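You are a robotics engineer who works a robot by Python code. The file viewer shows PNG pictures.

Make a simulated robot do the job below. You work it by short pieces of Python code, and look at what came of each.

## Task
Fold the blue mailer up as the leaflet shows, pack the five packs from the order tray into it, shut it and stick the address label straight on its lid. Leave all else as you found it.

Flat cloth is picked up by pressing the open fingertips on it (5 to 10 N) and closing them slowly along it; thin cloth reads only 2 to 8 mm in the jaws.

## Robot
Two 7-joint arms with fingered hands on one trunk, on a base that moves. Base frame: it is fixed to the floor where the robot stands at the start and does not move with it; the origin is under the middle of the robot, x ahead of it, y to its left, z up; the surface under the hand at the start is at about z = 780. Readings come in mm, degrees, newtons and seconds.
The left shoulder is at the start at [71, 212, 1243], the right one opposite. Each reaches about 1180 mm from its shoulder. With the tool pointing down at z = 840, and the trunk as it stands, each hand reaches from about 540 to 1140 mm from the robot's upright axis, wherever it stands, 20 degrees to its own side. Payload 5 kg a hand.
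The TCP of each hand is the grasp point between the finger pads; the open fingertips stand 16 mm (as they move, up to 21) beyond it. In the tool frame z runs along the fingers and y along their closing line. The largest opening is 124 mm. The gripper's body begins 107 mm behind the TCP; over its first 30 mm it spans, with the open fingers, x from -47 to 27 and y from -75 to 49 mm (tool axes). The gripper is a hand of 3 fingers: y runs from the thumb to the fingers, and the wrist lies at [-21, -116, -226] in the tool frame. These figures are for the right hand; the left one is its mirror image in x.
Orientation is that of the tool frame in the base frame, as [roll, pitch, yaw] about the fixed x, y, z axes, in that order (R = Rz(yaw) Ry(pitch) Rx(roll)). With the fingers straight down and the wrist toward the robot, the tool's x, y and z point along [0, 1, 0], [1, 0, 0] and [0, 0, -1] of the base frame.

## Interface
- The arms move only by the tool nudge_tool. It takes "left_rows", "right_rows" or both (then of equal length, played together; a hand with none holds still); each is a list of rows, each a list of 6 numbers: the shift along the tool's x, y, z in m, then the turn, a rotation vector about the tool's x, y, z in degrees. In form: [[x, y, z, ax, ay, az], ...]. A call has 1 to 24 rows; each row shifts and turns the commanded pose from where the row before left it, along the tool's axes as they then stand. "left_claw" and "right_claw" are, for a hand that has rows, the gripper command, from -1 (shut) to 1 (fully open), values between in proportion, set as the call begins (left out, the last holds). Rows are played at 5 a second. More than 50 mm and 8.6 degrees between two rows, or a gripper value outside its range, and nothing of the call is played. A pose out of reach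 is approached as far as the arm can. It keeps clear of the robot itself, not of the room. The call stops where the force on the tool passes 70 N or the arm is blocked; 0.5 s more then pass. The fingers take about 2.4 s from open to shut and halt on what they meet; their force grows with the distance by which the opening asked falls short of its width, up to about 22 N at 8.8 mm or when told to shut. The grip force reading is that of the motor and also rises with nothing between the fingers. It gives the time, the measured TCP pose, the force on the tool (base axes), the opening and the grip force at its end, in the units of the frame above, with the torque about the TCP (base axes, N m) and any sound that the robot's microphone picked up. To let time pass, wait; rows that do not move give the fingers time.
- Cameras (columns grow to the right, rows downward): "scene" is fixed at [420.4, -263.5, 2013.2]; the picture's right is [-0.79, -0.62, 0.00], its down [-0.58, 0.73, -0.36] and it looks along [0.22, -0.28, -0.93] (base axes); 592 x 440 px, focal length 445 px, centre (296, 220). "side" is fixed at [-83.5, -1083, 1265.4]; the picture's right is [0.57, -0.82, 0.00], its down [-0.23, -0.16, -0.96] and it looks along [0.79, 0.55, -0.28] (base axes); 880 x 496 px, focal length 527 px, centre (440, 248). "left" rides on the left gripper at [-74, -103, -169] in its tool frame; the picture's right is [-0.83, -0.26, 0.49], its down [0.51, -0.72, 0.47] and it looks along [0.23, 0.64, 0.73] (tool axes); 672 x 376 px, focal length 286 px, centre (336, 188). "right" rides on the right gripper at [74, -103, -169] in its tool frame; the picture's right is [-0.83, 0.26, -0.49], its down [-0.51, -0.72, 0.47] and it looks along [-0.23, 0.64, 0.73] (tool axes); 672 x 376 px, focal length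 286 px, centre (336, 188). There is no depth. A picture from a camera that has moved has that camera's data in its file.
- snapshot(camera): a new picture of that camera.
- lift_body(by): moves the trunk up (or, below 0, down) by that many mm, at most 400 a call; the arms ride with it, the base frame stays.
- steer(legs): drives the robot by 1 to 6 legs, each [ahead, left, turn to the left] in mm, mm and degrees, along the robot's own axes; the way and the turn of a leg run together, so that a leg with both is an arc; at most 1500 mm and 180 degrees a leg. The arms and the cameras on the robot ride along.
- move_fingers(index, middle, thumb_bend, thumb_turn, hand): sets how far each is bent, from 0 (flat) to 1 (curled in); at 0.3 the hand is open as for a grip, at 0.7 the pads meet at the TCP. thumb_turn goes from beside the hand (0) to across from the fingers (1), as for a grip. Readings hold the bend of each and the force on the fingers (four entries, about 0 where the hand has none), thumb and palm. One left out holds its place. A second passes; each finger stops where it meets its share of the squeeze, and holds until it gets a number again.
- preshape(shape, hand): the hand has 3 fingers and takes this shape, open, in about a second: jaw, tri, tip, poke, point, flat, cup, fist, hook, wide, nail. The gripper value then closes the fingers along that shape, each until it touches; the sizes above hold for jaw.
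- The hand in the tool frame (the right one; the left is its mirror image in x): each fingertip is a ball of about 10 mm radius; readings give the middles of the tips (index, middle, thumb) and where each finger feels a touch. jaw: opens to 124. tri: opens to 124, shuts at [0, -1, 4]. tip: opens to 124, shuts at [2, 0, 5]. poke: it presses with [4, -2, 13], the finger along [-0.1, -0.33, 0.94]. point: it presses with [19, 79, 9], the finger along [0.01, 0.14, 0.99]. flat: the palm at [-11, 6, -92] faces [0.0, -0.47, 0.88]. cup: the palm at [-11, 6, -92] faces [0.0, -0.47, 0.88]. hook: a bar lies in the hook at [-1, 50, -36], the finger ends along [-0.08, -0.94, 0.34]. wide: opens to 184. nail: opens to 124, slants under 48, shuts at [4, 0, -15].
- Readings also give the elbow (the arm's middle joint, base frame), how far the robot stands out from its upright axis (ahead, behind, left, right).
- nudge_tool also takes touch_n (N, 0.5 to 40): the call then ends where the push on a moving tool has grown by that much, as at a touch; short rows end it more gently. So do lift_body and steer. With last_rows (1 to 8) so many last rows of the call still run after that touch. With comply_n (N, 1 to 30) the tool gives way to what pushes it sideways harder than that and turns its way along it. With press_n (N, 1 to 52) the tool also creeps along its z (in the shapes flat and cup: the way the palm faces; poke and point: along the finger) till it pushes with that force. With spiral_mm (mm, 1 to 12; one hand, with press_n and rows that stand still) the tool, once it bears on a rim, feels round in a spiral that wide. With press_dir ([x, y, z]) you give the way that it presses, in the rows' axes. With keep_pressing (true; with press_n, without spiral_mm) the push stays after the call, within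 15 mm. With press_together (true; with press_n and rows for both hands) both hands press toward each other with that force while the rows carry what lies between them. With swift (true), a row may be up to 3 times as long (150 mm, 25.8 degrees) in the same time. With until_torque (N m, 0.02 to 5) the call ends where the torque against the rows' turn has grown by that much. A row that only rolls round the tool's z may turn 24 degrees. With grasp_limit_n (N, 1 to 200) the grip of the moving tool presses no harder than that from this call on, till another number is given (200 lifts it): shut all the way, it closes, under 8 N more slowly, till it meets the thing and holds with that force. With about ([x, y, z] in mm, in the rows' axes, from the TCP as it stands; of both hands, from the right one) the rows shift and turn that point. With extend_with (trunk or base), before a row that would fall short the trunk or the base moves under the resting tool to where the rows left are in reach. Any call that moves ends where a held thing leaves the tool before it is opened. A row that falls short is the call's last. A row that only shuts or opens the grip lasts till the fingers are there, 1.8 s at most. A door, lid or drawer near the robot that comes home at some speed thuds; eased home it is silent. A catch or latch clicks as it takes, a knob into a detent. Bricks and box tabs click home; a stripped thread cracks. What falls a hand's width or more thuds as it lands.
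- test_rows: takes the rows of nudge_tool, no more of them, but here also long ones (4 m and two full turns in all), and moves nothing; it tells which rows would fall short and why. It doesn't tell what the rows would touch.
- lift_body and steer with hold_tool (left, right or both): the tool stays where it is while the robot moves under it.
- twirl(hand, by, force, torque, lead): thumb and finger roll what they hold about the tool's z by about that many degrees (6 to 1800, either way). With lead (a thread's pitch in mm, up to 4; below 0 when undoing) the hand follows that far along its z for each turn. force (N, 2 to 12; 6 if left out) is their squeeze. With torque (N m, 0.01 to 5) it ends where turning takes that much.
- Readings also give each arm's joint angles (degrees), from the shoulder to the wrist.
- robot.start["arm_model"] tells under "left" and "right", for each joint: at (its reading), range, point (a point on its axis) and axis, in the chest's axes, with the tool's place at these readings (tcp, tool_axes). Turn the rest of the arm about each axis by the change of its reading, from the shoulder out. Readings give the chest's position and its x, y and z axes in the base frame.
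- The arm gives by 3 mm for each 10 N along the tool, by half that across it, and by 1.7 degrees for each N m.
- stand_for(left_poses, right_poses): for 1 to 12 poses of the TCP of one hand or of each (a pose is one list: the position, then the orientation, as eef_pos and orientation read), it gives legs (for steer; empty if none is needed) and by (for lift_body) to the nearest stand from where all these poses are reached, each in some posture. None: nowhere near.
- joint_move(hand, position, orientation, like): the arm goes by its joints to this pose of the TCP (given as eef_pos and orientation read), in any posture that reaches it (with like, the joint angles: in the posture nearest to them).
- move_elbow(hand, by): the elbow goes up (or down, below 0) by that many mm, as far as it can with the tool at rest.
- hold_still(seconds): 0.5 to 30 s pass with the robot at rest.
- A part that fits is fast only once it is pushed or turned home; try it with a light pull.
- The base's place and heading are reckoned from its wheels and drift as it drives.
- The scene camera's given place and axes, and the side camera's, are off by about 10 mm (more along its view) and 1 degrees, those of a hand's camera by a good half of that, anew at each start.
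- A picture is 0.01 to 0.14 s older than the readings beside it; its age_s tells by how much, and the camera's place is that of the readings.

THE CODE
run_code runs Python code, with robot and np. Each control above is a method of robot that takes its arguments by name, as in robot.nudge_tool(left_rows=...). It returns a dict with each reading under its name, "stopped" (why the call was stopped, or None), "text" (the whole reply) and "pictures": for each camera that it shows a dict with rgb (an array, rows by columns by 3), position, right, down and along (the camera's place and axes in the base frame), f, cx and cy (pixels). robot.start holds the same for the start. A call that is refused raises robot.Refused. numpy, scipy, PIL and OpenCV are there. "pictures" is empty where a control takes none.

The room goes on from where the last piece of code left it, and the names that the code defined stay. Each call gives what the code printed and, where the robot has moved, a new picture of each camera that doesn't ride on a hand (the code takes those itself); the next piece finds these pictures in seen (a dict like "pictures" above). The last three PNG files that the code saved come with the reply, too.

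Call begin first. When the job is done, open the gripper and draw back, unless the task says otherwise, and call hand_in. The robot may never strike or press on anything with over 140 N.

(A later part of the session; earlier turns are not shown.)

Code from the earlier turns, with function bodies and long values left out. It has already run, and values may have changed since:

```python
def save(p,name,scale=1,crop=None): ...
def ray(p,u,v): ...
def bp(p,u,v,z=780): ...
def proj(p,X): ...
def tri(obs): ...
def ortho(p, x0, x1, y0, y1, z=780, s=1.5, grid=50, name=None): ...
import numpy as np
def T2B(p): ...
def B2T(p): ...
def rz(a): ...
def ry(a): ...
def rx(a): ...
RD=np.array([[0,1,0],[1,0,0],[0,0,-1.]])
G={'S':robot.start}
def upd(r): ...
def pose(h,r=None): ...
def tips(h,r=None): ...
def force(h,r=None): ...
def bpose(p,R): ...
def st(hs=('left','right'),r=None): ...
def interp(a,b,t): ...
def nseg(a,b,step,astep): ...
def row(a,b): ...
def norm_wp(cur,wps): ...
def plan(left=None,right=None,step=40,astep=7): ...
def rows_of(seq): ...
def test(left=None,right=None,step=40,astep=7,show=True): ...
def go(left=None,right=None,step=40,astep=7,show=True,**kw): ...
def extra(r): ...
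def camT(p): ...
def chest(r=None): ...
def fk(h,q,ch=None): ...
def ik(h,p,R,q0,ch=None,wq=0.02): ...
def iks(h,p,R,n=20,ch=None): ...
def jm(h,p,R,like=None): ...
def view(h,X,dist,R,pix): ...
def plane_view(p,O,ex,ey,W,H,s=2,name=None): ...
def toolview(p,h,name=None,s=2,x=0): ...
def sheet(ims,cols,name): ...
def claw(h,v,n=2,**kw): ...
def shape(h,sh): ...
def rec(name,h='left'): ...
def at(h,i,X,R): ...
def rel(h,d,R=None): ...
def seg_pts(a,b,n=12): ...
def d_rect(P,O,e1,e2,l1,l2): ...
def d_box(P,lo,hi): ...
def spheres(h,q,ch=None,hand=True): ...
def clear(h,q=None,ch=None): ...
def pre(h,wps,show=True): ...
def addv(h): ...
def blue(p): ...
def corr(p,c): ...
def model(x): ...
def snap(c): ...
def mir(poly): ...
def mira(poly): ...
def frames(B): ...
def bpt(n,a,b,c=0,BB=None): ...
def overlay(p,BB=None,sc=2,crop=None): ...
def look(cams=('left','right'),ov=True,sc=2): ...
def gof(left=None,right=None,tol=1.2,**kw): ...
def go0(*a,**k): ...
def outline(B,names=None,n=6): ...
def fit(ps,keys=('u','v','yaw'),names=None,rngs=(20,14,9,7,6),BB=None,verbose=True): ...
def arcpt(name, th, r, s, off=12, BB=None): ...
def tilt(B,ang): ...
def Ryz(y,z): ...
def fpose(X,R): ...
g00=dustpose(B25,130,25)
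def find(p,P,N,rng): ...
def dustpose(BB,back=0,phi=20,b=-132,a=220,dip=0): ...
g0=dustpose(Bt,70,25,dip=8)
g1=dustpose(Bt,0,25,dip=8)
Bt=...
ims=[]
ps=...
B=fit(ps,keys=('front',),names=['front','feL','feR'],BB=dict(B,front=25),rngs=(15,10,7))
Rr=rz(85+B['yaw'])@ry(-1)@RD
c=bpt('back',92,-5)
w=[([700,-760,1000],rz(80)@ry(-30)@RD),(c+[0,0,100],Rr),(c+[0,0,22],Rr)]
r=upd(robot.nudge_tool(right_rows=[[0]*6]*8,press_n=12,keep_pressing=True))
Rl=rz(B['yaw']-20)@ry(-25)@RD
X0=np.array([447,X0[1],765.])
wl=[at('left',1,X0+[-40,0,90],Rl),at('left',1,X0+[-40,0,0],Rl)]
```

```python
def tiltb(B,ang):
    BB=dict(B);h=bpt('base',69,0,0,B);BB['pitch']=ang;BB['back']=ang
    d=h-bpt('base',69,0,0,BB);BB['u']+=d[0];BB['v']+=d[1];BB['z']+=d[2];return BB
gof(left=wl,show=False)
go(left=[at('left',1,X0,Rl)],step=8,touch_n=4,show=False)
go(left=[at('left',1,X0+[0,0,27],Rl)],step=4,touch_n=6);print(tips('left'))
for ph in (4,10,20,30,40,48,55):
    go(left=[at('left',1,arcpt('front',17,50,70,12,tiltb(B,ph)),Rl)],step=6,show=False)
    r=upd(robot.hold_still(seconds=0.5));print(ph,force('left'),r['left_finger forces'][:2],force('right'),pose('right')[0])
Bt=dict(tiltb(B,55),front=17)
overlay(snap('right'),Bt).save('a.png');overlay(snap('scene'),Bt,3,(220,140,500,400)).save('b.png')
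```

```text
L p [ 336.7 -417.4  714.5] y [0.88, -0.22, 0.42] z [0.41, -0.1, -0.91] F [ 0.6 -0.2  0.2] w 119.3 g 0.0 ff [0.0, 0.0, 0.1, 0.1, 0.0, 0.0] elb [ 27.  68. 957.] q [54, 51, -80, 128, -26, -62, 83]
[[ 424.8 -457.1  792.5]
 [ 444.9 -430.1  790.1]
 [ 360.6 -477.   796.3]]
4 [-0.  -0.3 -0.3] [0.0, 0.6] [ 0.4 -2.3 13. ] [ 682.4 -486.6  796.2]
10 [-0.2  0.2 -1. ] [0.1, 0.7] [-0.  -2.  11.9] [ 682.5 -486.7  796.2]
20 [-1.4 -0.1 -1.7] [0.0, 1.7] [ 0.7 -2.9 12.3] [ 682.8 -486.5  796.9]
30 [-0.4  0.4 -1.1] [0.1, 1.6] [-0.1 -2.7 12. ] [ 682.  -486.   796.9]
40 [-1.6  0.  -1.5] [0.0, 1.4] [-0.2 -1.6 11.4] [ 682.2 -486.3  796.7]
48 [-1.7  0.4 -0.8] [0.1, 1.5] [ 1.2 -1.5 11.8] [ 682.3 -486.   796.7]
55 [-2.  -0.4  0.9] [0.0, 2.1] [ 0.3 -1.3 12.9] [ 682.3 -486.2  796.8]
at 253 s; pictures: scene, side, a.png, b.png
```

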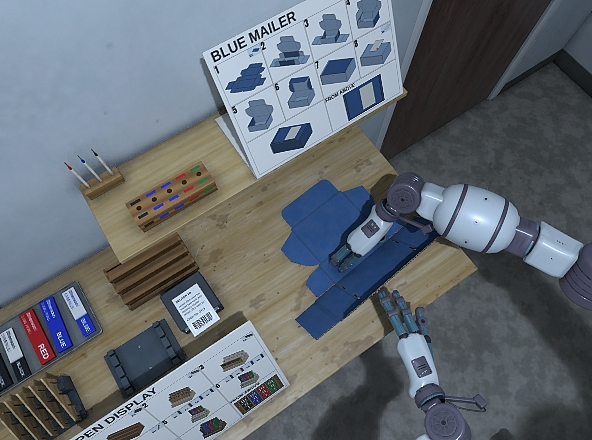

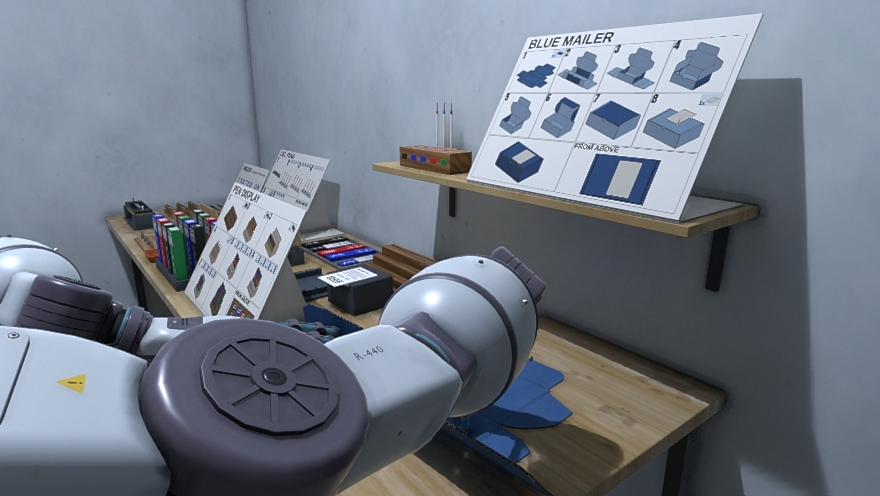

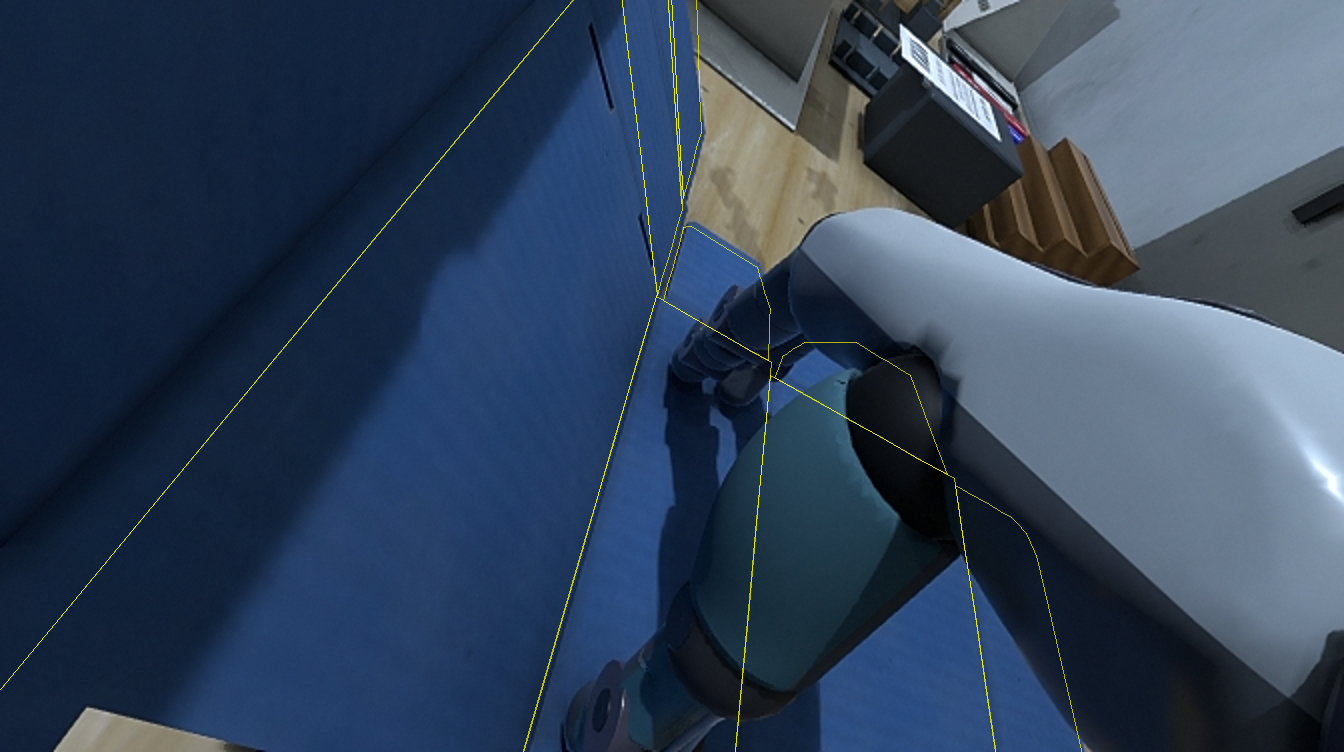

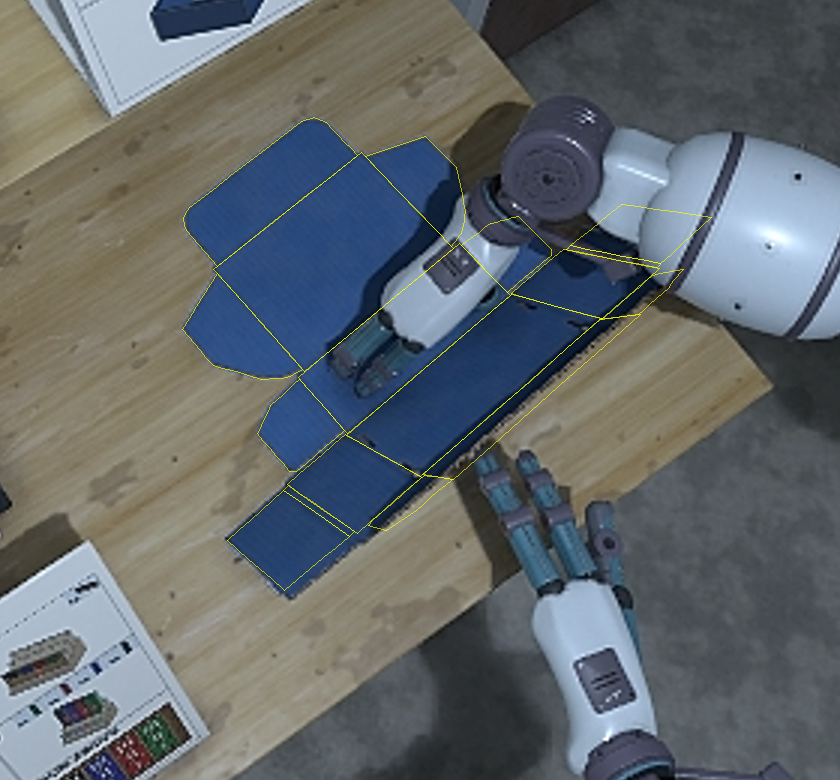

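```python
upd(robot.hold_still(seconds=2));print(force('left'),G['S']['left_finger forces'])
go(left=[rel('left',[-60,0,-10])],step=10,show=False)
Bt=dict(tiltb(B,43),front=22)
overlay(snap('right'),Bt).save('a.png')
go(right=[rel('right',[10,0,150]),([700,-760,1020],rz(80)@ry(-30)@RD)],step=25)
G['wood']=True
ps=[snap(c) for c in ('left','right','scene','side')]
overlay(ps[1],Bt).save('b.png');overlay(ps[2],Bt,3,(220,140,500,400)).save('c.png')
```

```text
[-1.8  0.2  0.3] [0.0, 1.1, 0.0, 0.0, 0.0, 0.0]
  off target right 6.3 0.3
R p [ 700.1 -759.3 1013.7] y [0.15, 0.85, 0.5] z [0.08, 0.49, -0.87] F [0.3 0.4 0.3] w 122.7 g 0.0 ff [0.1, 0.0, 0.0, 0.1, 0.0, 0.0] elb [ 246. -970. 1106.] q [93, 37, -46, 51, 122, -81, -76]
at 264 s; pictures: scene, side, a.png, b.png, c.png
```

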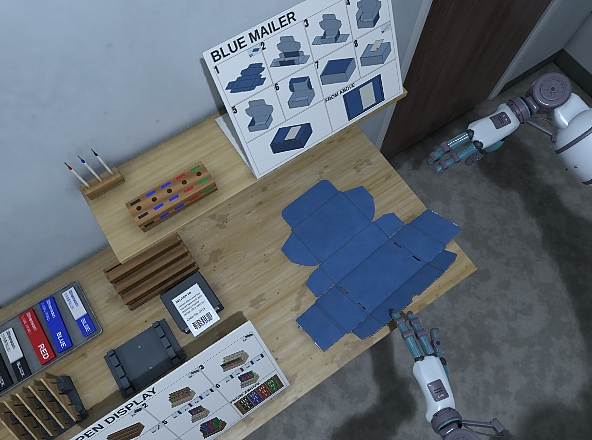

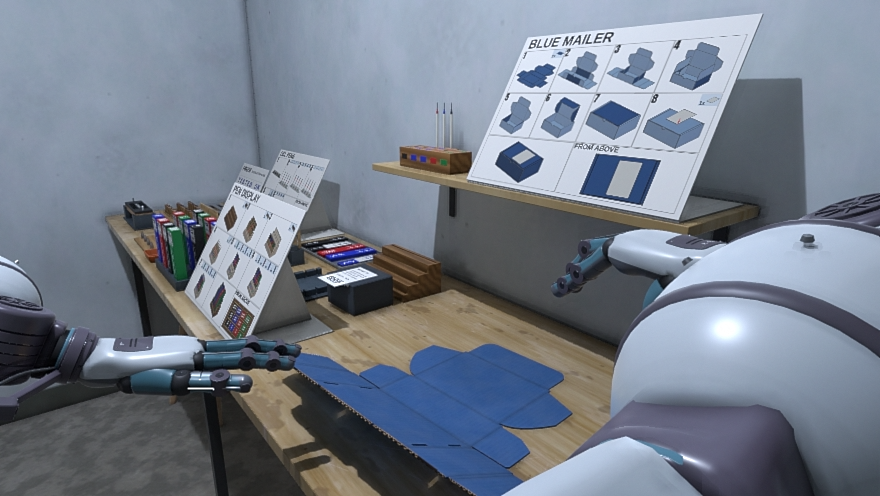

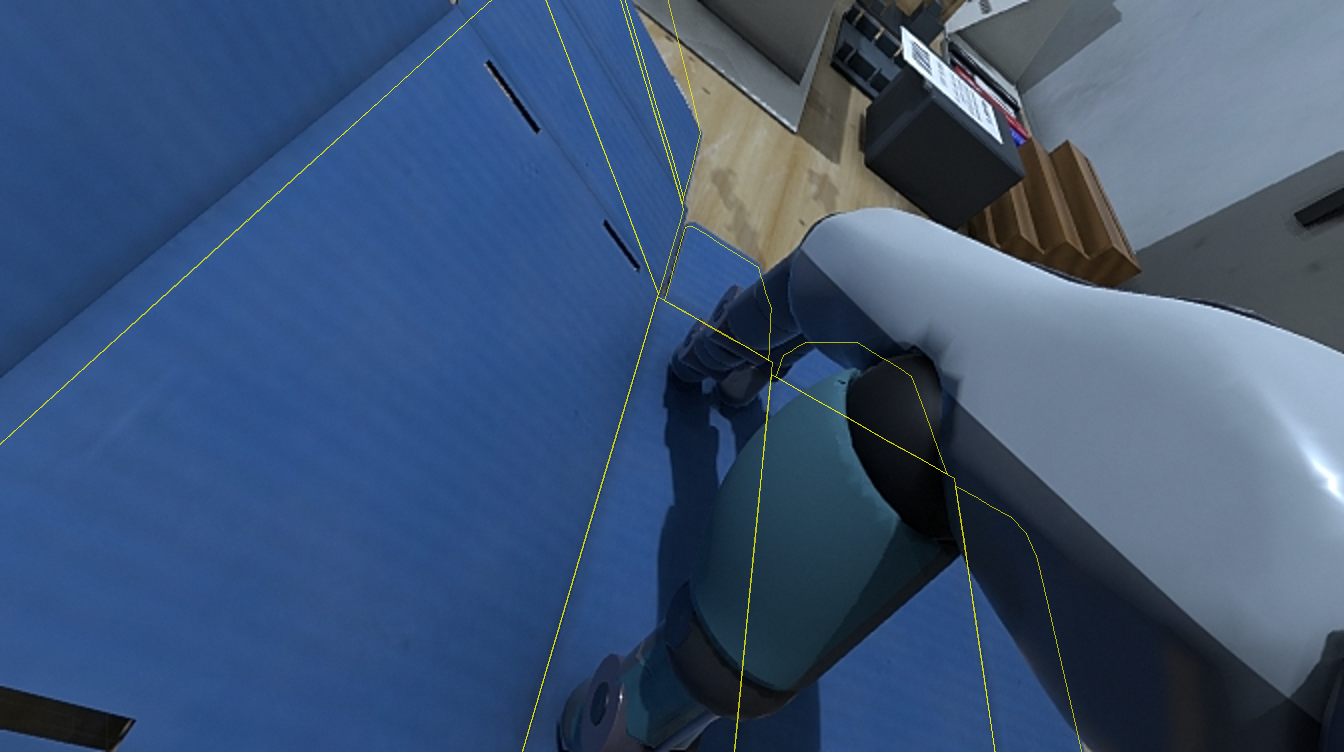

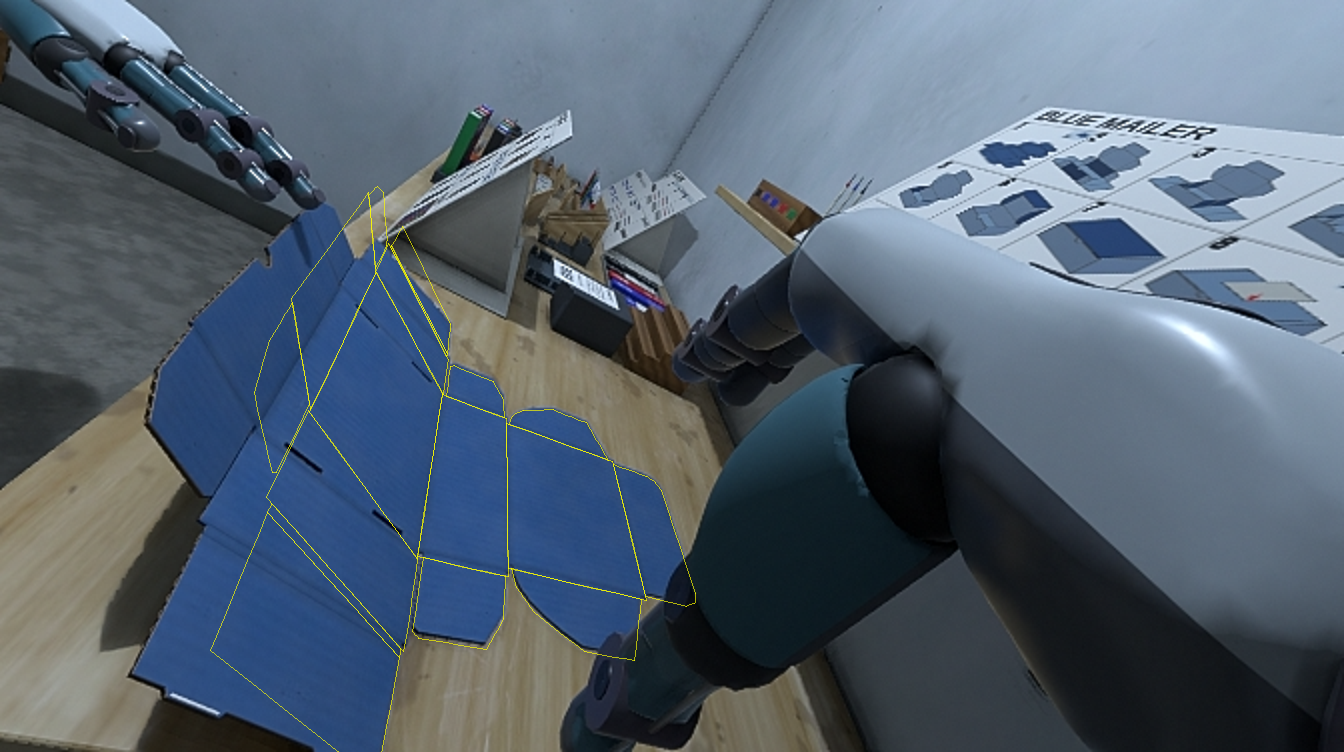

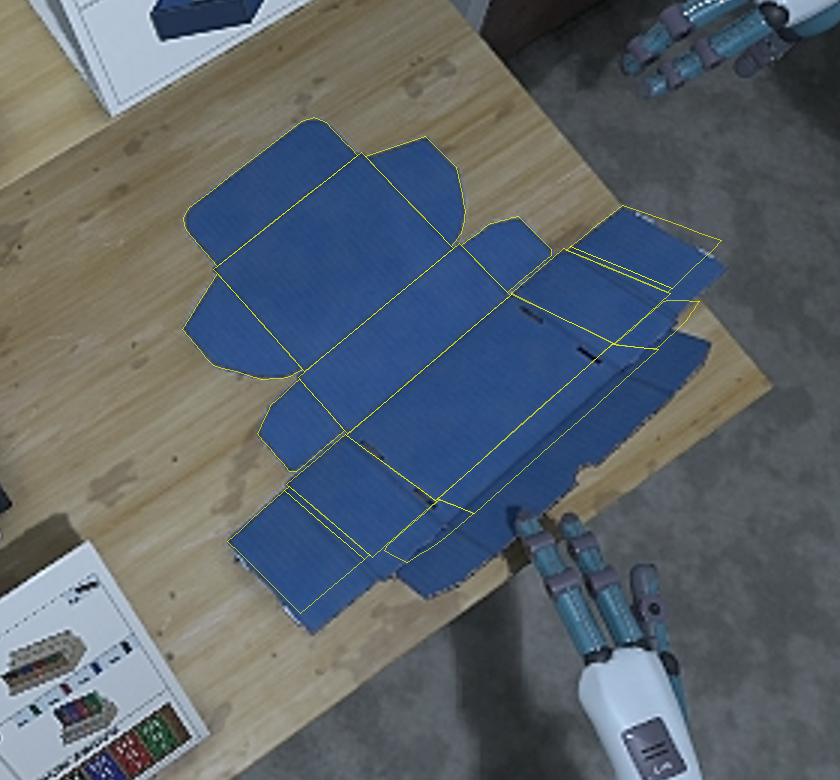

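```python
_frames=frames
def frames(B):
    if B.get('tb',0)!=0:
        B2=dict(B);t=B2.pop('tb');return _frames(tiltb(B2,t))
    return _frames(B)
Bt=dict(B,tb=25,front=18)
for k in range(4):
    ps=[snap(c) for c in ('left','right','scene','side')]
    Bt=fit(ps,keys=('tb','front'),names=['front','feL','feR','inL','inR','siL','siR'],BB=Bt,rngs=(15,10,7));print(G['S']['clock'])
    if k<3: upd(robot.hold_still(seconds=4))
overlay(ps[1],Bt).save('b.png')
```

```text
fit {'tb': 28.7, 'front': 20.4} [5, 18, 52, 3] 0.28
264.5
fit {'tb': 29.2, 'front': 20.4} [3, 24, 50, 6] 0.18
268.5
fit {'tb': 29.3, 'front': 20.3} [2, 25, 50, 5] 0.2
272.5
fit {'tb': 29.3, 'front': 20.2} [3, 24, 51, 3] 0.2
276.5
at 276 s; pictures: scene, side, b.png
```

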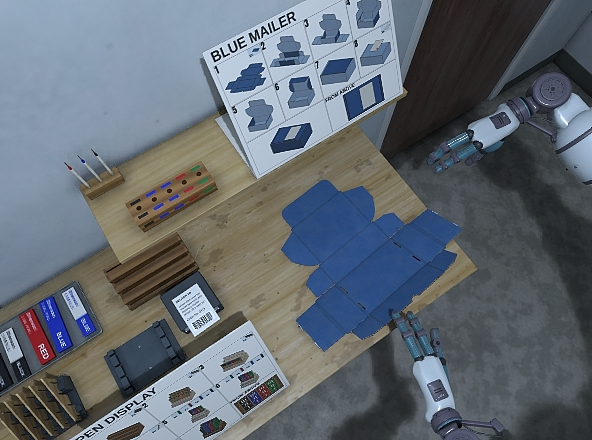

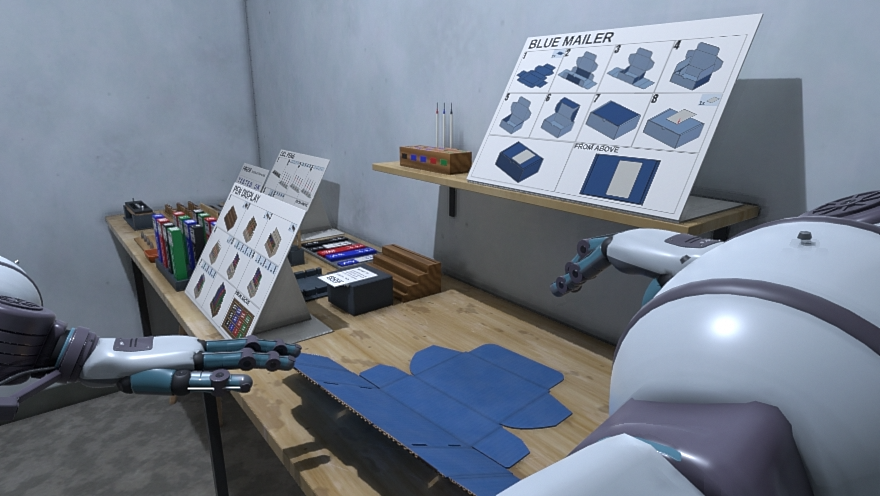

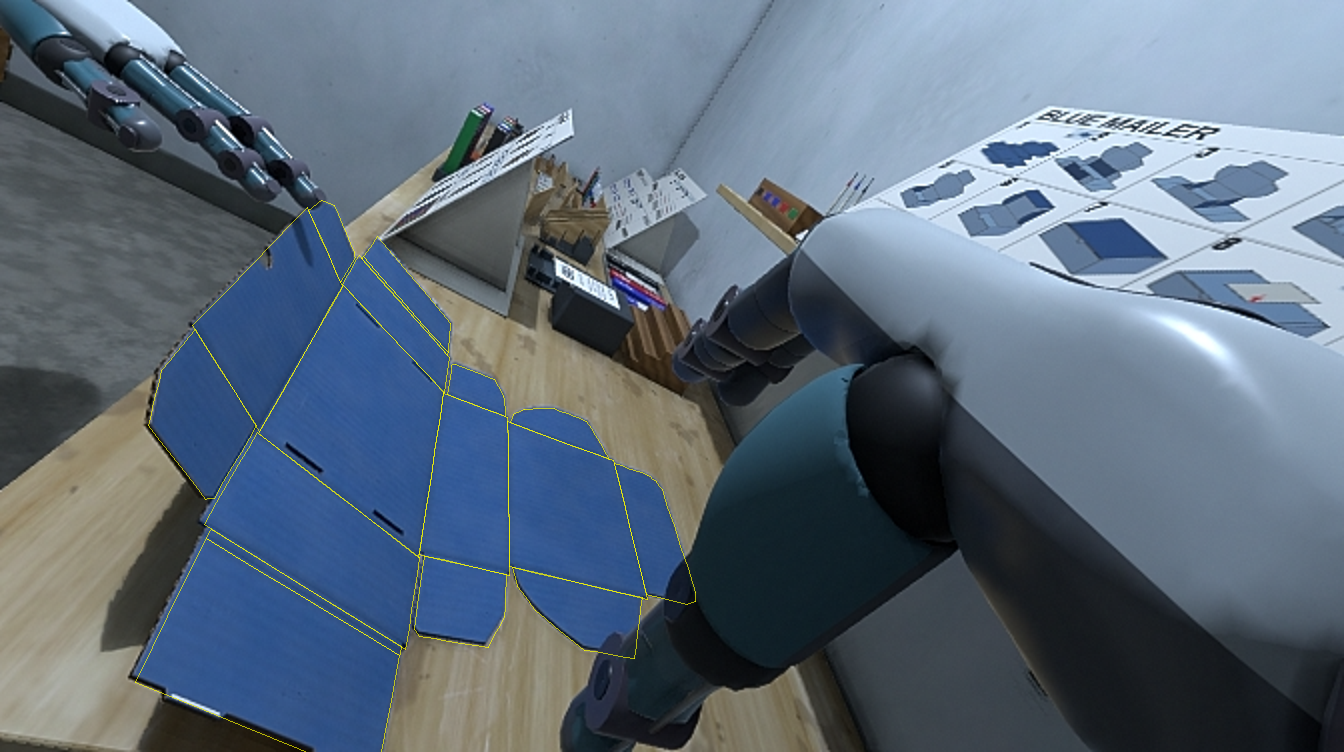

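```python
B['front']=20.
def Rlf(p): return rz(B['yaw']-20)@ry(-p)@RD
def onbase(t,h=10,a=40,b=-30): return bpt('base',a,b,h,dict(B,tb=t))
w=[rel('left',[0,0,50]),at('left',1,onbase(29)+[-20,0,130],Rlf(-15)),at('left',1,onbase(29,22),Rlf(-15))]
pre('left',w)
gof(left=w,show=False)
go(left=[at('left',1,onbase(29),Rlf(-15)),at('left',1,onbase(15),Rlf(-8)),at('left',1,onbase(0,13),Rlf(5))],step=3,astep=2,touch_n=5)
r=upd(robot.nudge_tool(left_rows=[[0]*6]*8,press_n=10,press_dir=[0,-0.087,0.996],keep_pressing=True));extra(r);st('left');print(tips('left'))
B['back']=26
ps=[snap(c) for c in ('left','right','scene','side')]
B=fit(ps,keys=('u','v','yaw','back','front'),rngs=(15,10,7))
overlay(ps[1]).save('a.png');overlay(ps[3],None,3,(250,200,720,496)).save('b.png')
```

```text
pre left {'pen': 210, 'shelf': 330, 'leaf': 344, 'table': 117} ikerr 0.0 q [ 86.  29. -71. 100.  47. -83.  50.]
L p [ 503.5 -497.7  760. ] y [0.96, -0.25, 0.09] z [0.09, -0.02, -1.0] F [-0.7  0.2 -0.1] w 119.3 g 0.1 ff [0.0, 0.0, 0.1, 0.1, 0.0, 0.0] elb [192. -44. 984.] q [77, 34, -75, 108, 20, -69, 62]
L p [ 504.9 -498.1  746.8] y [0.96, -0.25, 0.12] z [0.12, -0.03, -0.99] F [-0.2  0.1  8.9] w 0.1 g 0.1 ff [0.2, 7.7, 0.0, 0.0, 0.0, 0.0] elb [183. -42. 971.] q [75, 34, -75, 108, 16, -67, 62]
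[[ 611.1 -542.8  792.9]
 [ 633.6 -516.1  789.9]
 [ 551.3 -563.6  812.9]]
fit {'u': 590.2, 'v': -490.0, 'yaw': 5.6, 'back': 27.4, 'front': 20.2} [40, 56, 109, 76] 0.28
at 289 s; pictures: scene, side, a.png, b.png
```

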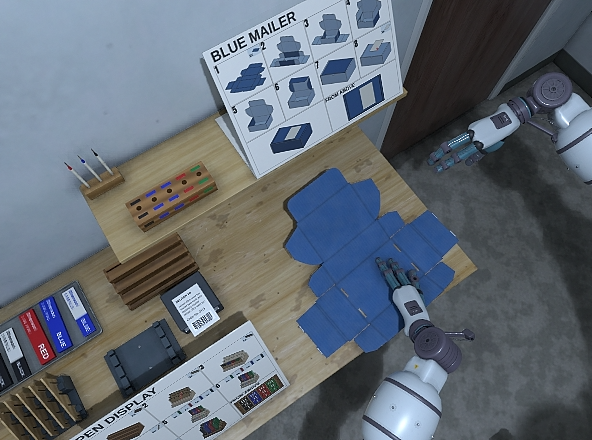

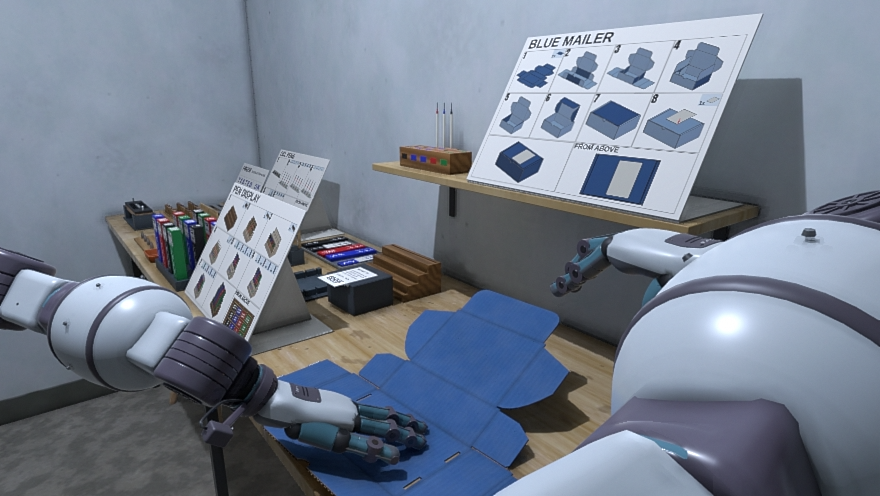

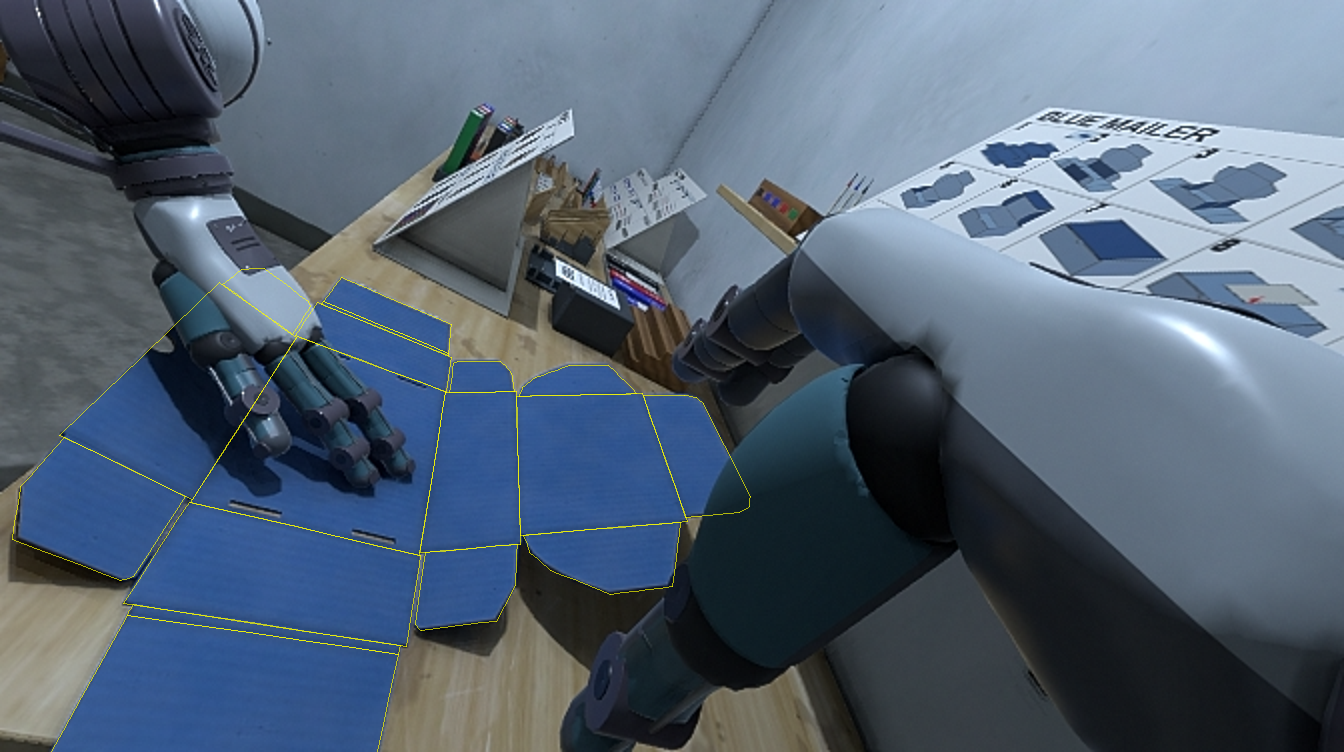

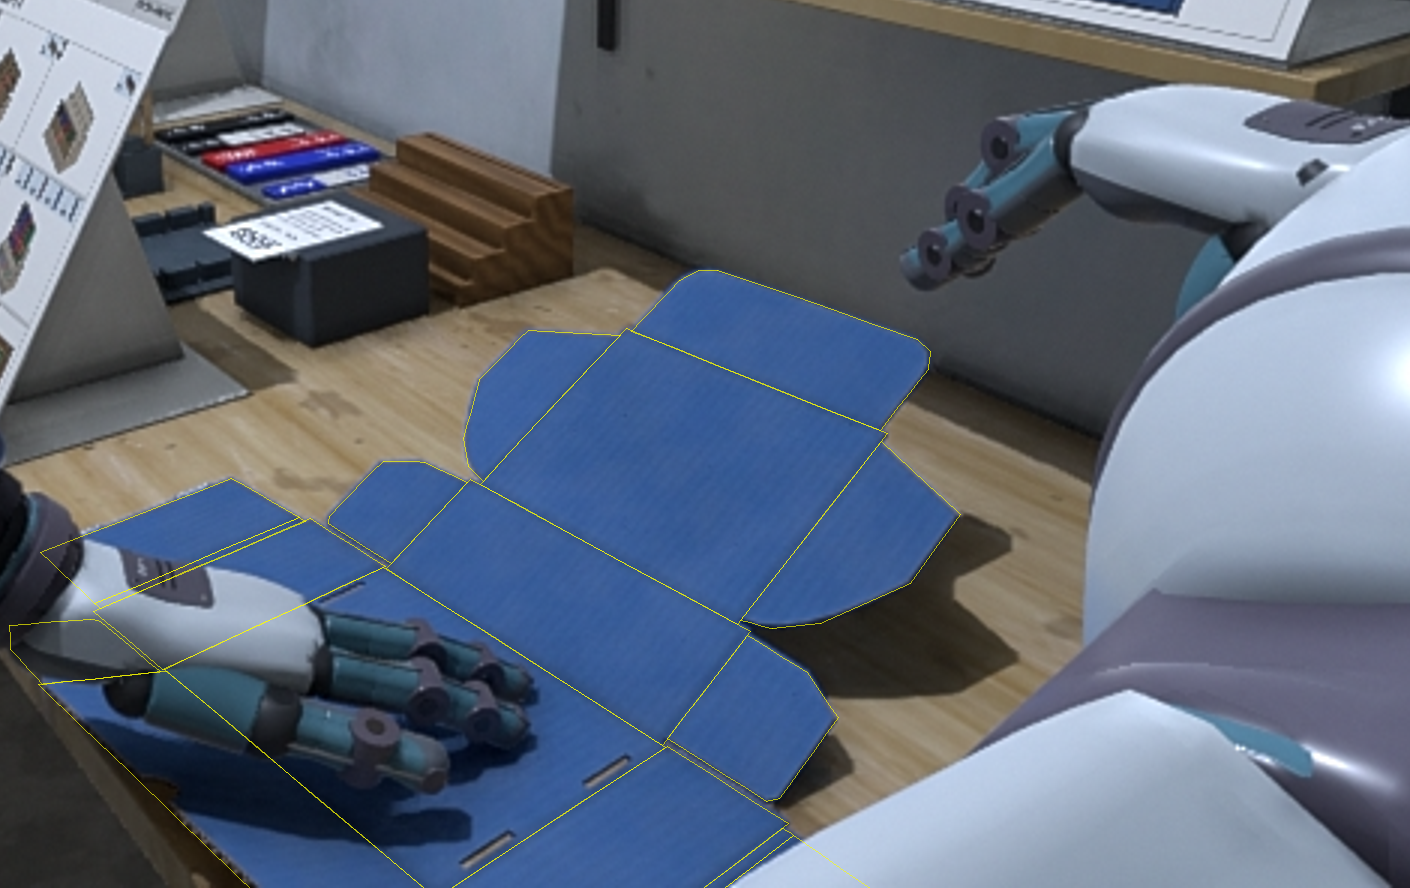

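```python
g00=dustpose(B,130,22,dip=15);g0=dustpose(B,65,22,dip=15);g1=dustpose(B,0,22,dip=15)
w=[(g00[0]+[0,0,50],g00[1]),g0];pre('right',w+[g1])
gof(right=w,right_claw=-0.25)
print(tips('right'))
B=fit([snap(c) for c in ('right','scene','side')],keys=('back',),names=['lid','tuck','duL','duR'],rngs=(15,10,7))
overlay(snap('right')).save('a.png')
```

```text
pre right {'pen': 568, 'shelf': 123, 'leaf': 151, 'table': 40} ikerr 0.0 q [ 95.  32. -85.  55. 122. -31.  92.]
R p [ 782.7 -662.7  852.3] y [0.38, -0.21, -0.9] z [0.36, 0.93, -0.07] F [-0.   1.  -0.4] w 46.8 g 0.1 ff [0.0, 0.0, 0.0, 0.1, 0.0, 0.1] elb [ 235. -971. 1086.] q [92, 38, -81, 60, 121, -33, 91]
[[ 803.7 -666.9  824.9]
 [ 784.2 -660.1  815.6]
 [ 770.8 -652.3  882.6]]
fit {'back': 27.3} [19, 48, 28] 0.27
at 297 s; pictures: scene, side, a.png
```

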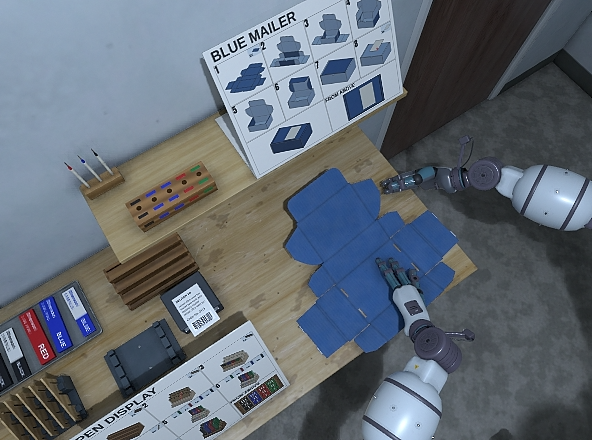

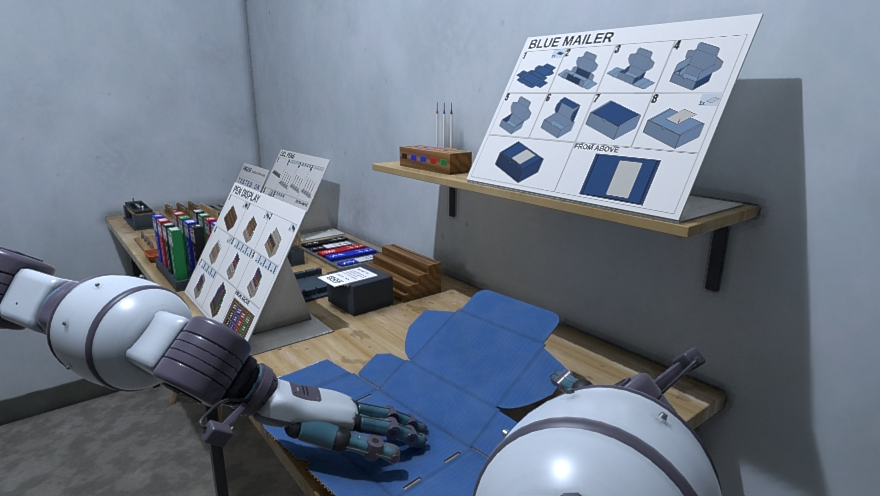

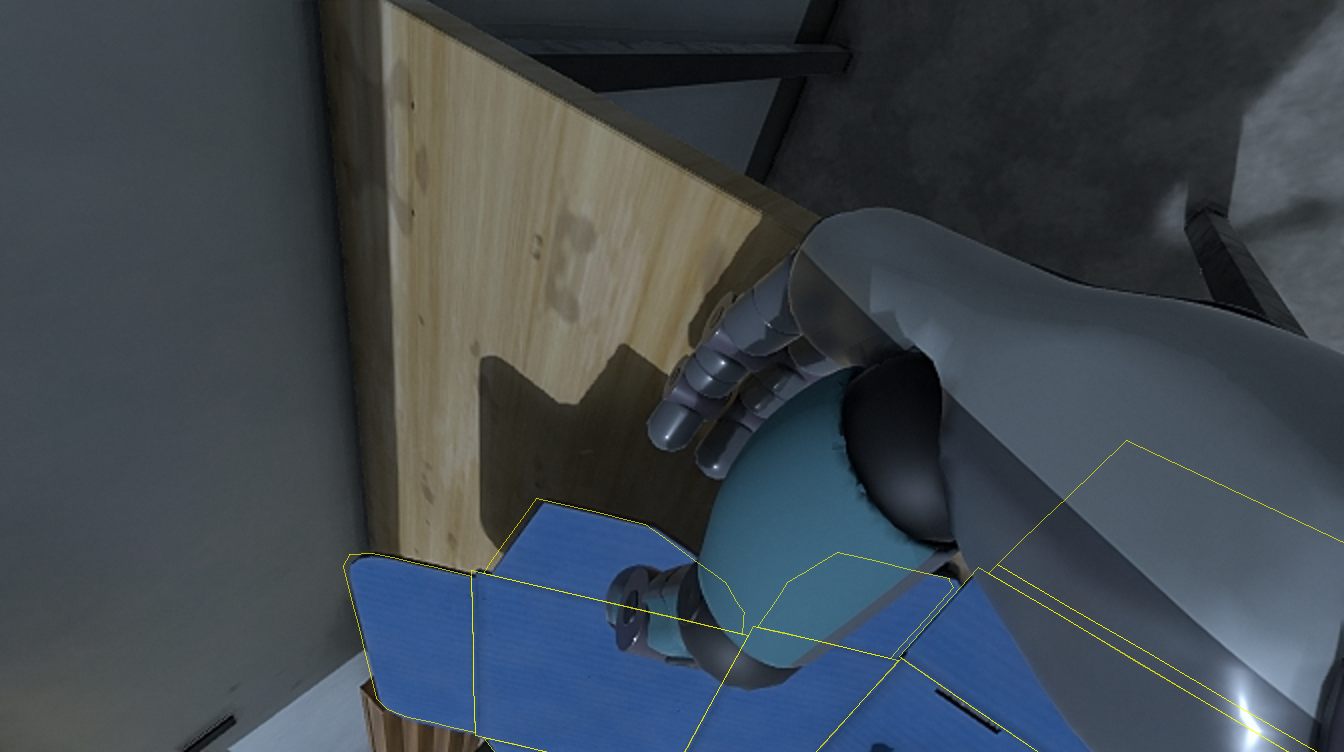

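```python
go(right=[dustpose(B,0,22,b=-118,dip=15)],step=8,touch_n=4,show=False)
go(right=[dustpose(dict(B,back=32),0,22,b=-118,dip=12)],step=3,right_claw=-0.8,show=False)
for t,ph,dp in ((45,20,8),(60,12,4),(75,6,0),(90,0,0)):
    t0=B['back']
    go(right=[dustpose(dict(B,back=x),0,ph,b=-118,dip=dp) for x in (t-7,t)],step=8,astep=3,show=False);B['back']=t
    r=upd(robot.hold_still(seconds=0.5));print(t,force('right'),r['right_finger forces'],force('left'),r['right_width'])
overlay(snap('left')).save('a.png');overlay(snap('scene'),None,3,(220,140,500,400)).save('b.png');overlay(snap('side'),None,3,(250,200,720,496)).save('c.png')
```

```text
>> stopped in row 10 (right hand): the force on the tool changed by as much as was asked; the commanded pose now lies on the row's line, as far along as the tool got
STOPPED: stopped in row 10 (right hand): the force on the tool changed by as much as was asked; the commanded pose now lies on the row's line, as far along as the tool got
45 [ 1.2 -0.3 -0.6] [0.8, 0.0, 0.1, 0.1, 0.0, 0.0] [ 0.2 -0.   9.4] 10.7
60 [ 1.3  1.2 -1.4] [0.9, 0.4, 0.0, 0.0, 0.1, 0.1] [ 1.3  0.6 10.4] 11.6
75 [1.  0.2 0.2] [0.6, 0.7, 0.1, 0.0, 0.0, 0.1] [ 2.3 -0.1 11.4] 10.9
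90 [1.1 1.  0.6] [0.6, 0.9, 0.1, 0.0, 0.0, 0.1] [0.2 0.2 9.7] 11.7
at 312 s; pictures: scene, side, a.png, b.png, c.png
```

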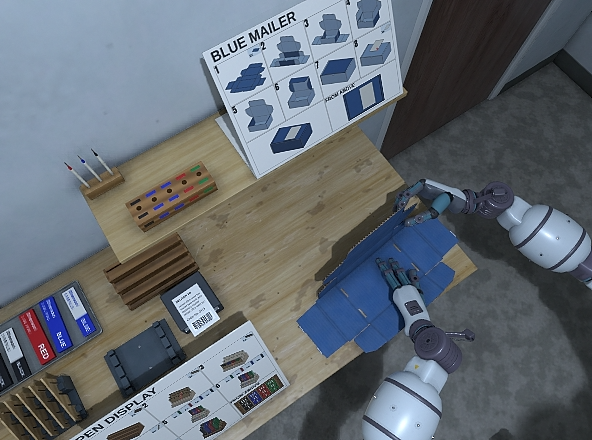

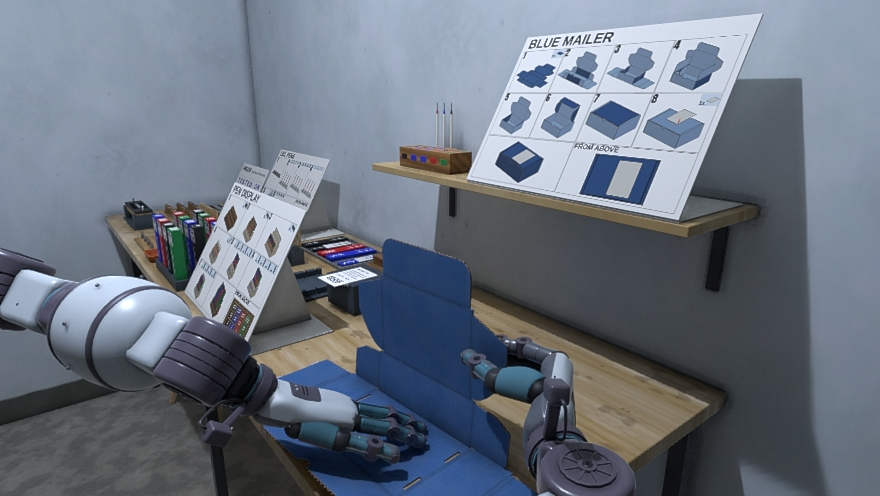

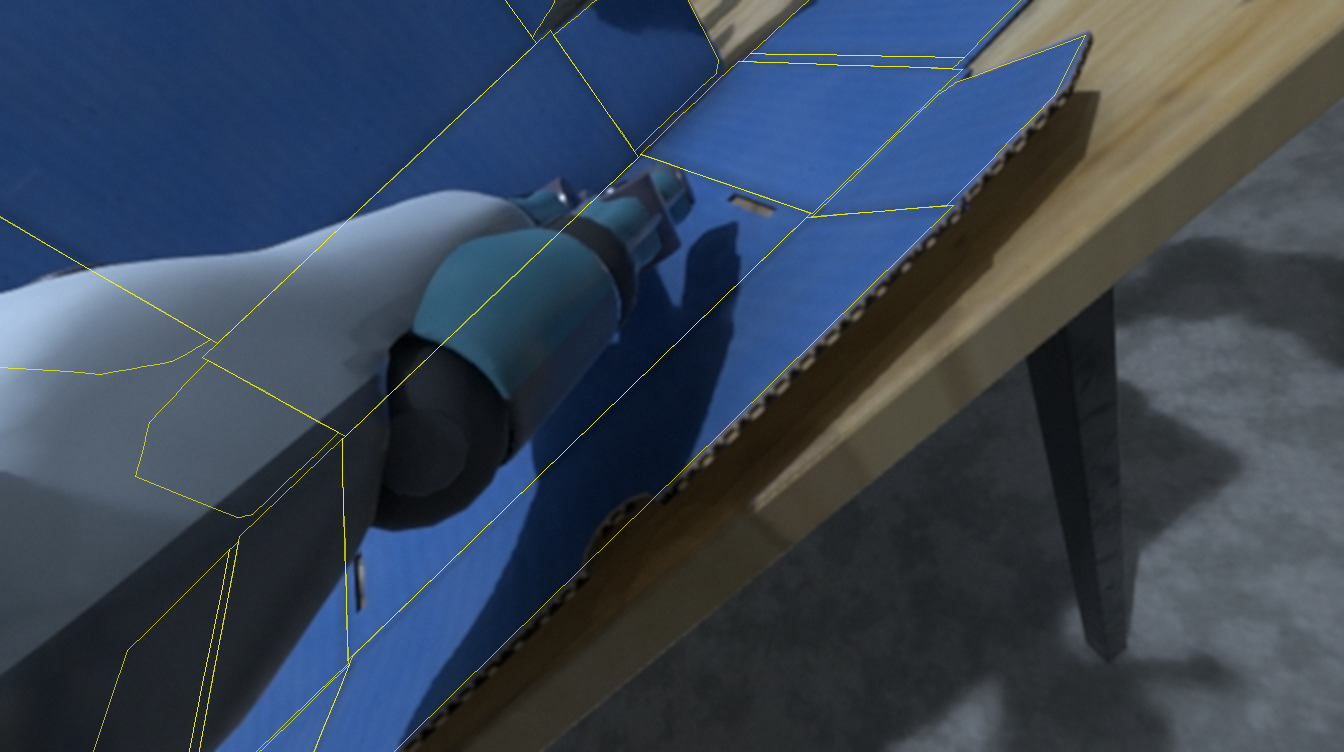

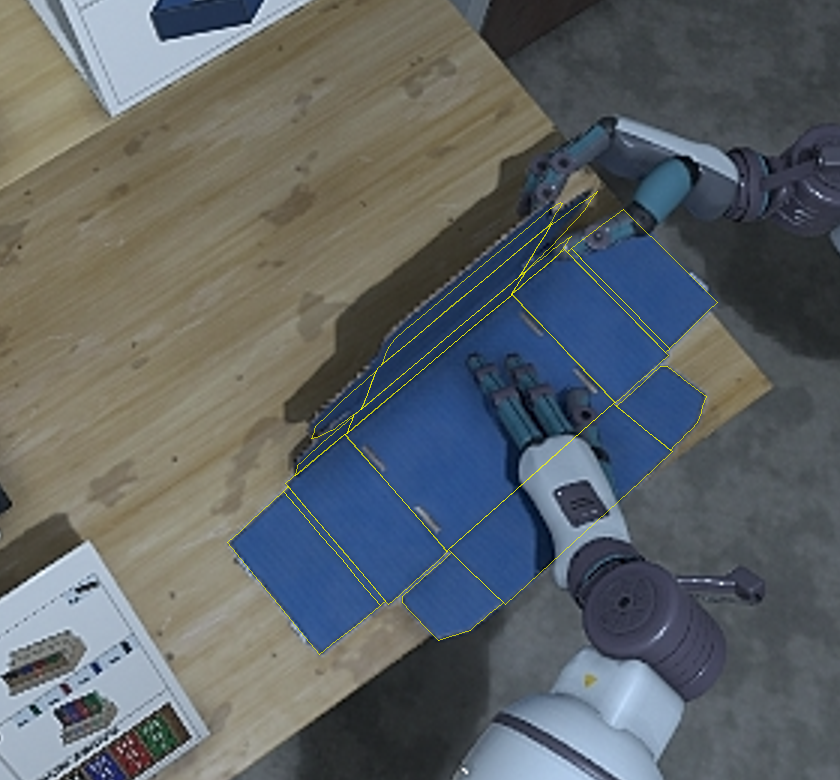

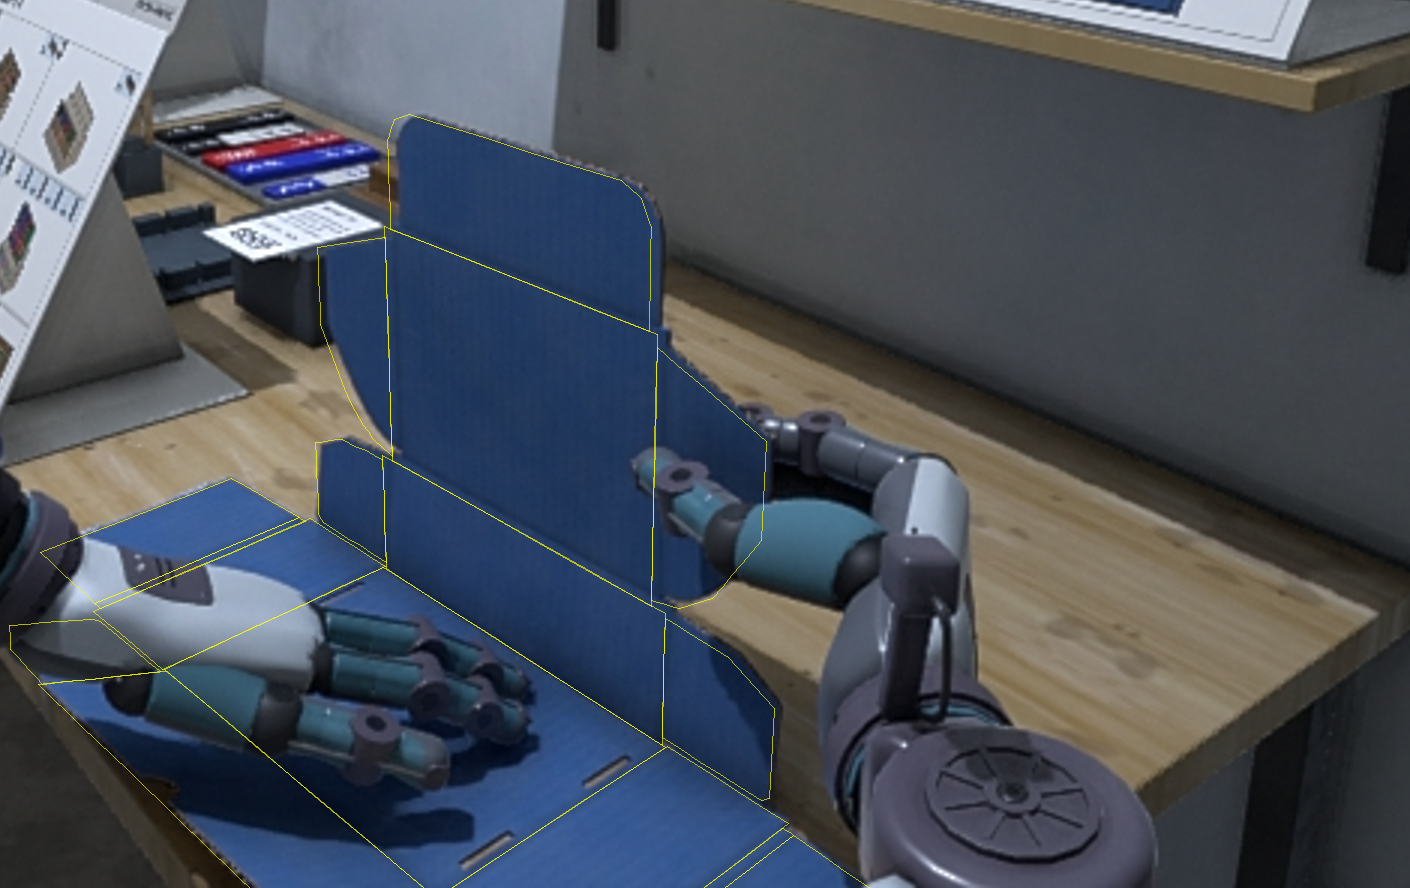

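```python
def swing(t1,ph=-5):
    t0=B['back'];n=max(1,int(abs(t1-t0)/6))
    r=go(right=[dustpose(dict(B,back=x),0,ph,b=-118) for x in np.linspace(t0,t1,n+1)[1:]],step=8,astep=3,show=False);B['back']=t1
    r=upd(robot.hold_still(seconds=0.5));print(t1,force('right'),r['right_finger forces'],force('left'),clear('right')['table'])
for t in (105,120): swing(t)
upd(robot.hold_still(seconds=4));print(G['S']['right_finger forces'])
overlay(snap('side'),None,3,(250,200,720,496)).save('a.png')
for t in (112,104,96,88): swing(t)
overlay(snap('side'),None,3,(250,200,720,496)).save('b.png')
```

```text
105 [1.8 0.  0. ] [0.6, 0.4, 0.0, 0.0, 0.0, 0.0] [ 1.1 -0.8 10.8] 89
120 [ 1.9 -0.3  0.4] [0.8, 0.3, 0.1, 0.0, 0.0, 0.0] [ 0.8  1.2 10.7] 61
[0.6, 0.0, 0.1, 0.0, 0.1, 0.0]
112 [-0.1 -1.2  0.1] [0.6, 0.1, 0.1, 0.0, 0.1, 0.1] [ 0.5 -0.  10.1] 79
104 [-0.2 -0.1 -0.1] [0.2, 0.1, 0.1, 0.1, 0.0, 0.1] [ 1.1 -0.3 10.3] 91
96 [-0.   0.4  0.5] [0.1, 0.0, 0.0, 0.0, 0.0, 0.0] [-0.6  0.3  9.7] 104
88 [ 0.  -1.   0.7] [0.1, 0.1, 0.0, 0.0, 0.0, 0.0] [ 0.1  0.  10.6] 114
at 327 s; pictures: scene, side, a.png, b.png
```

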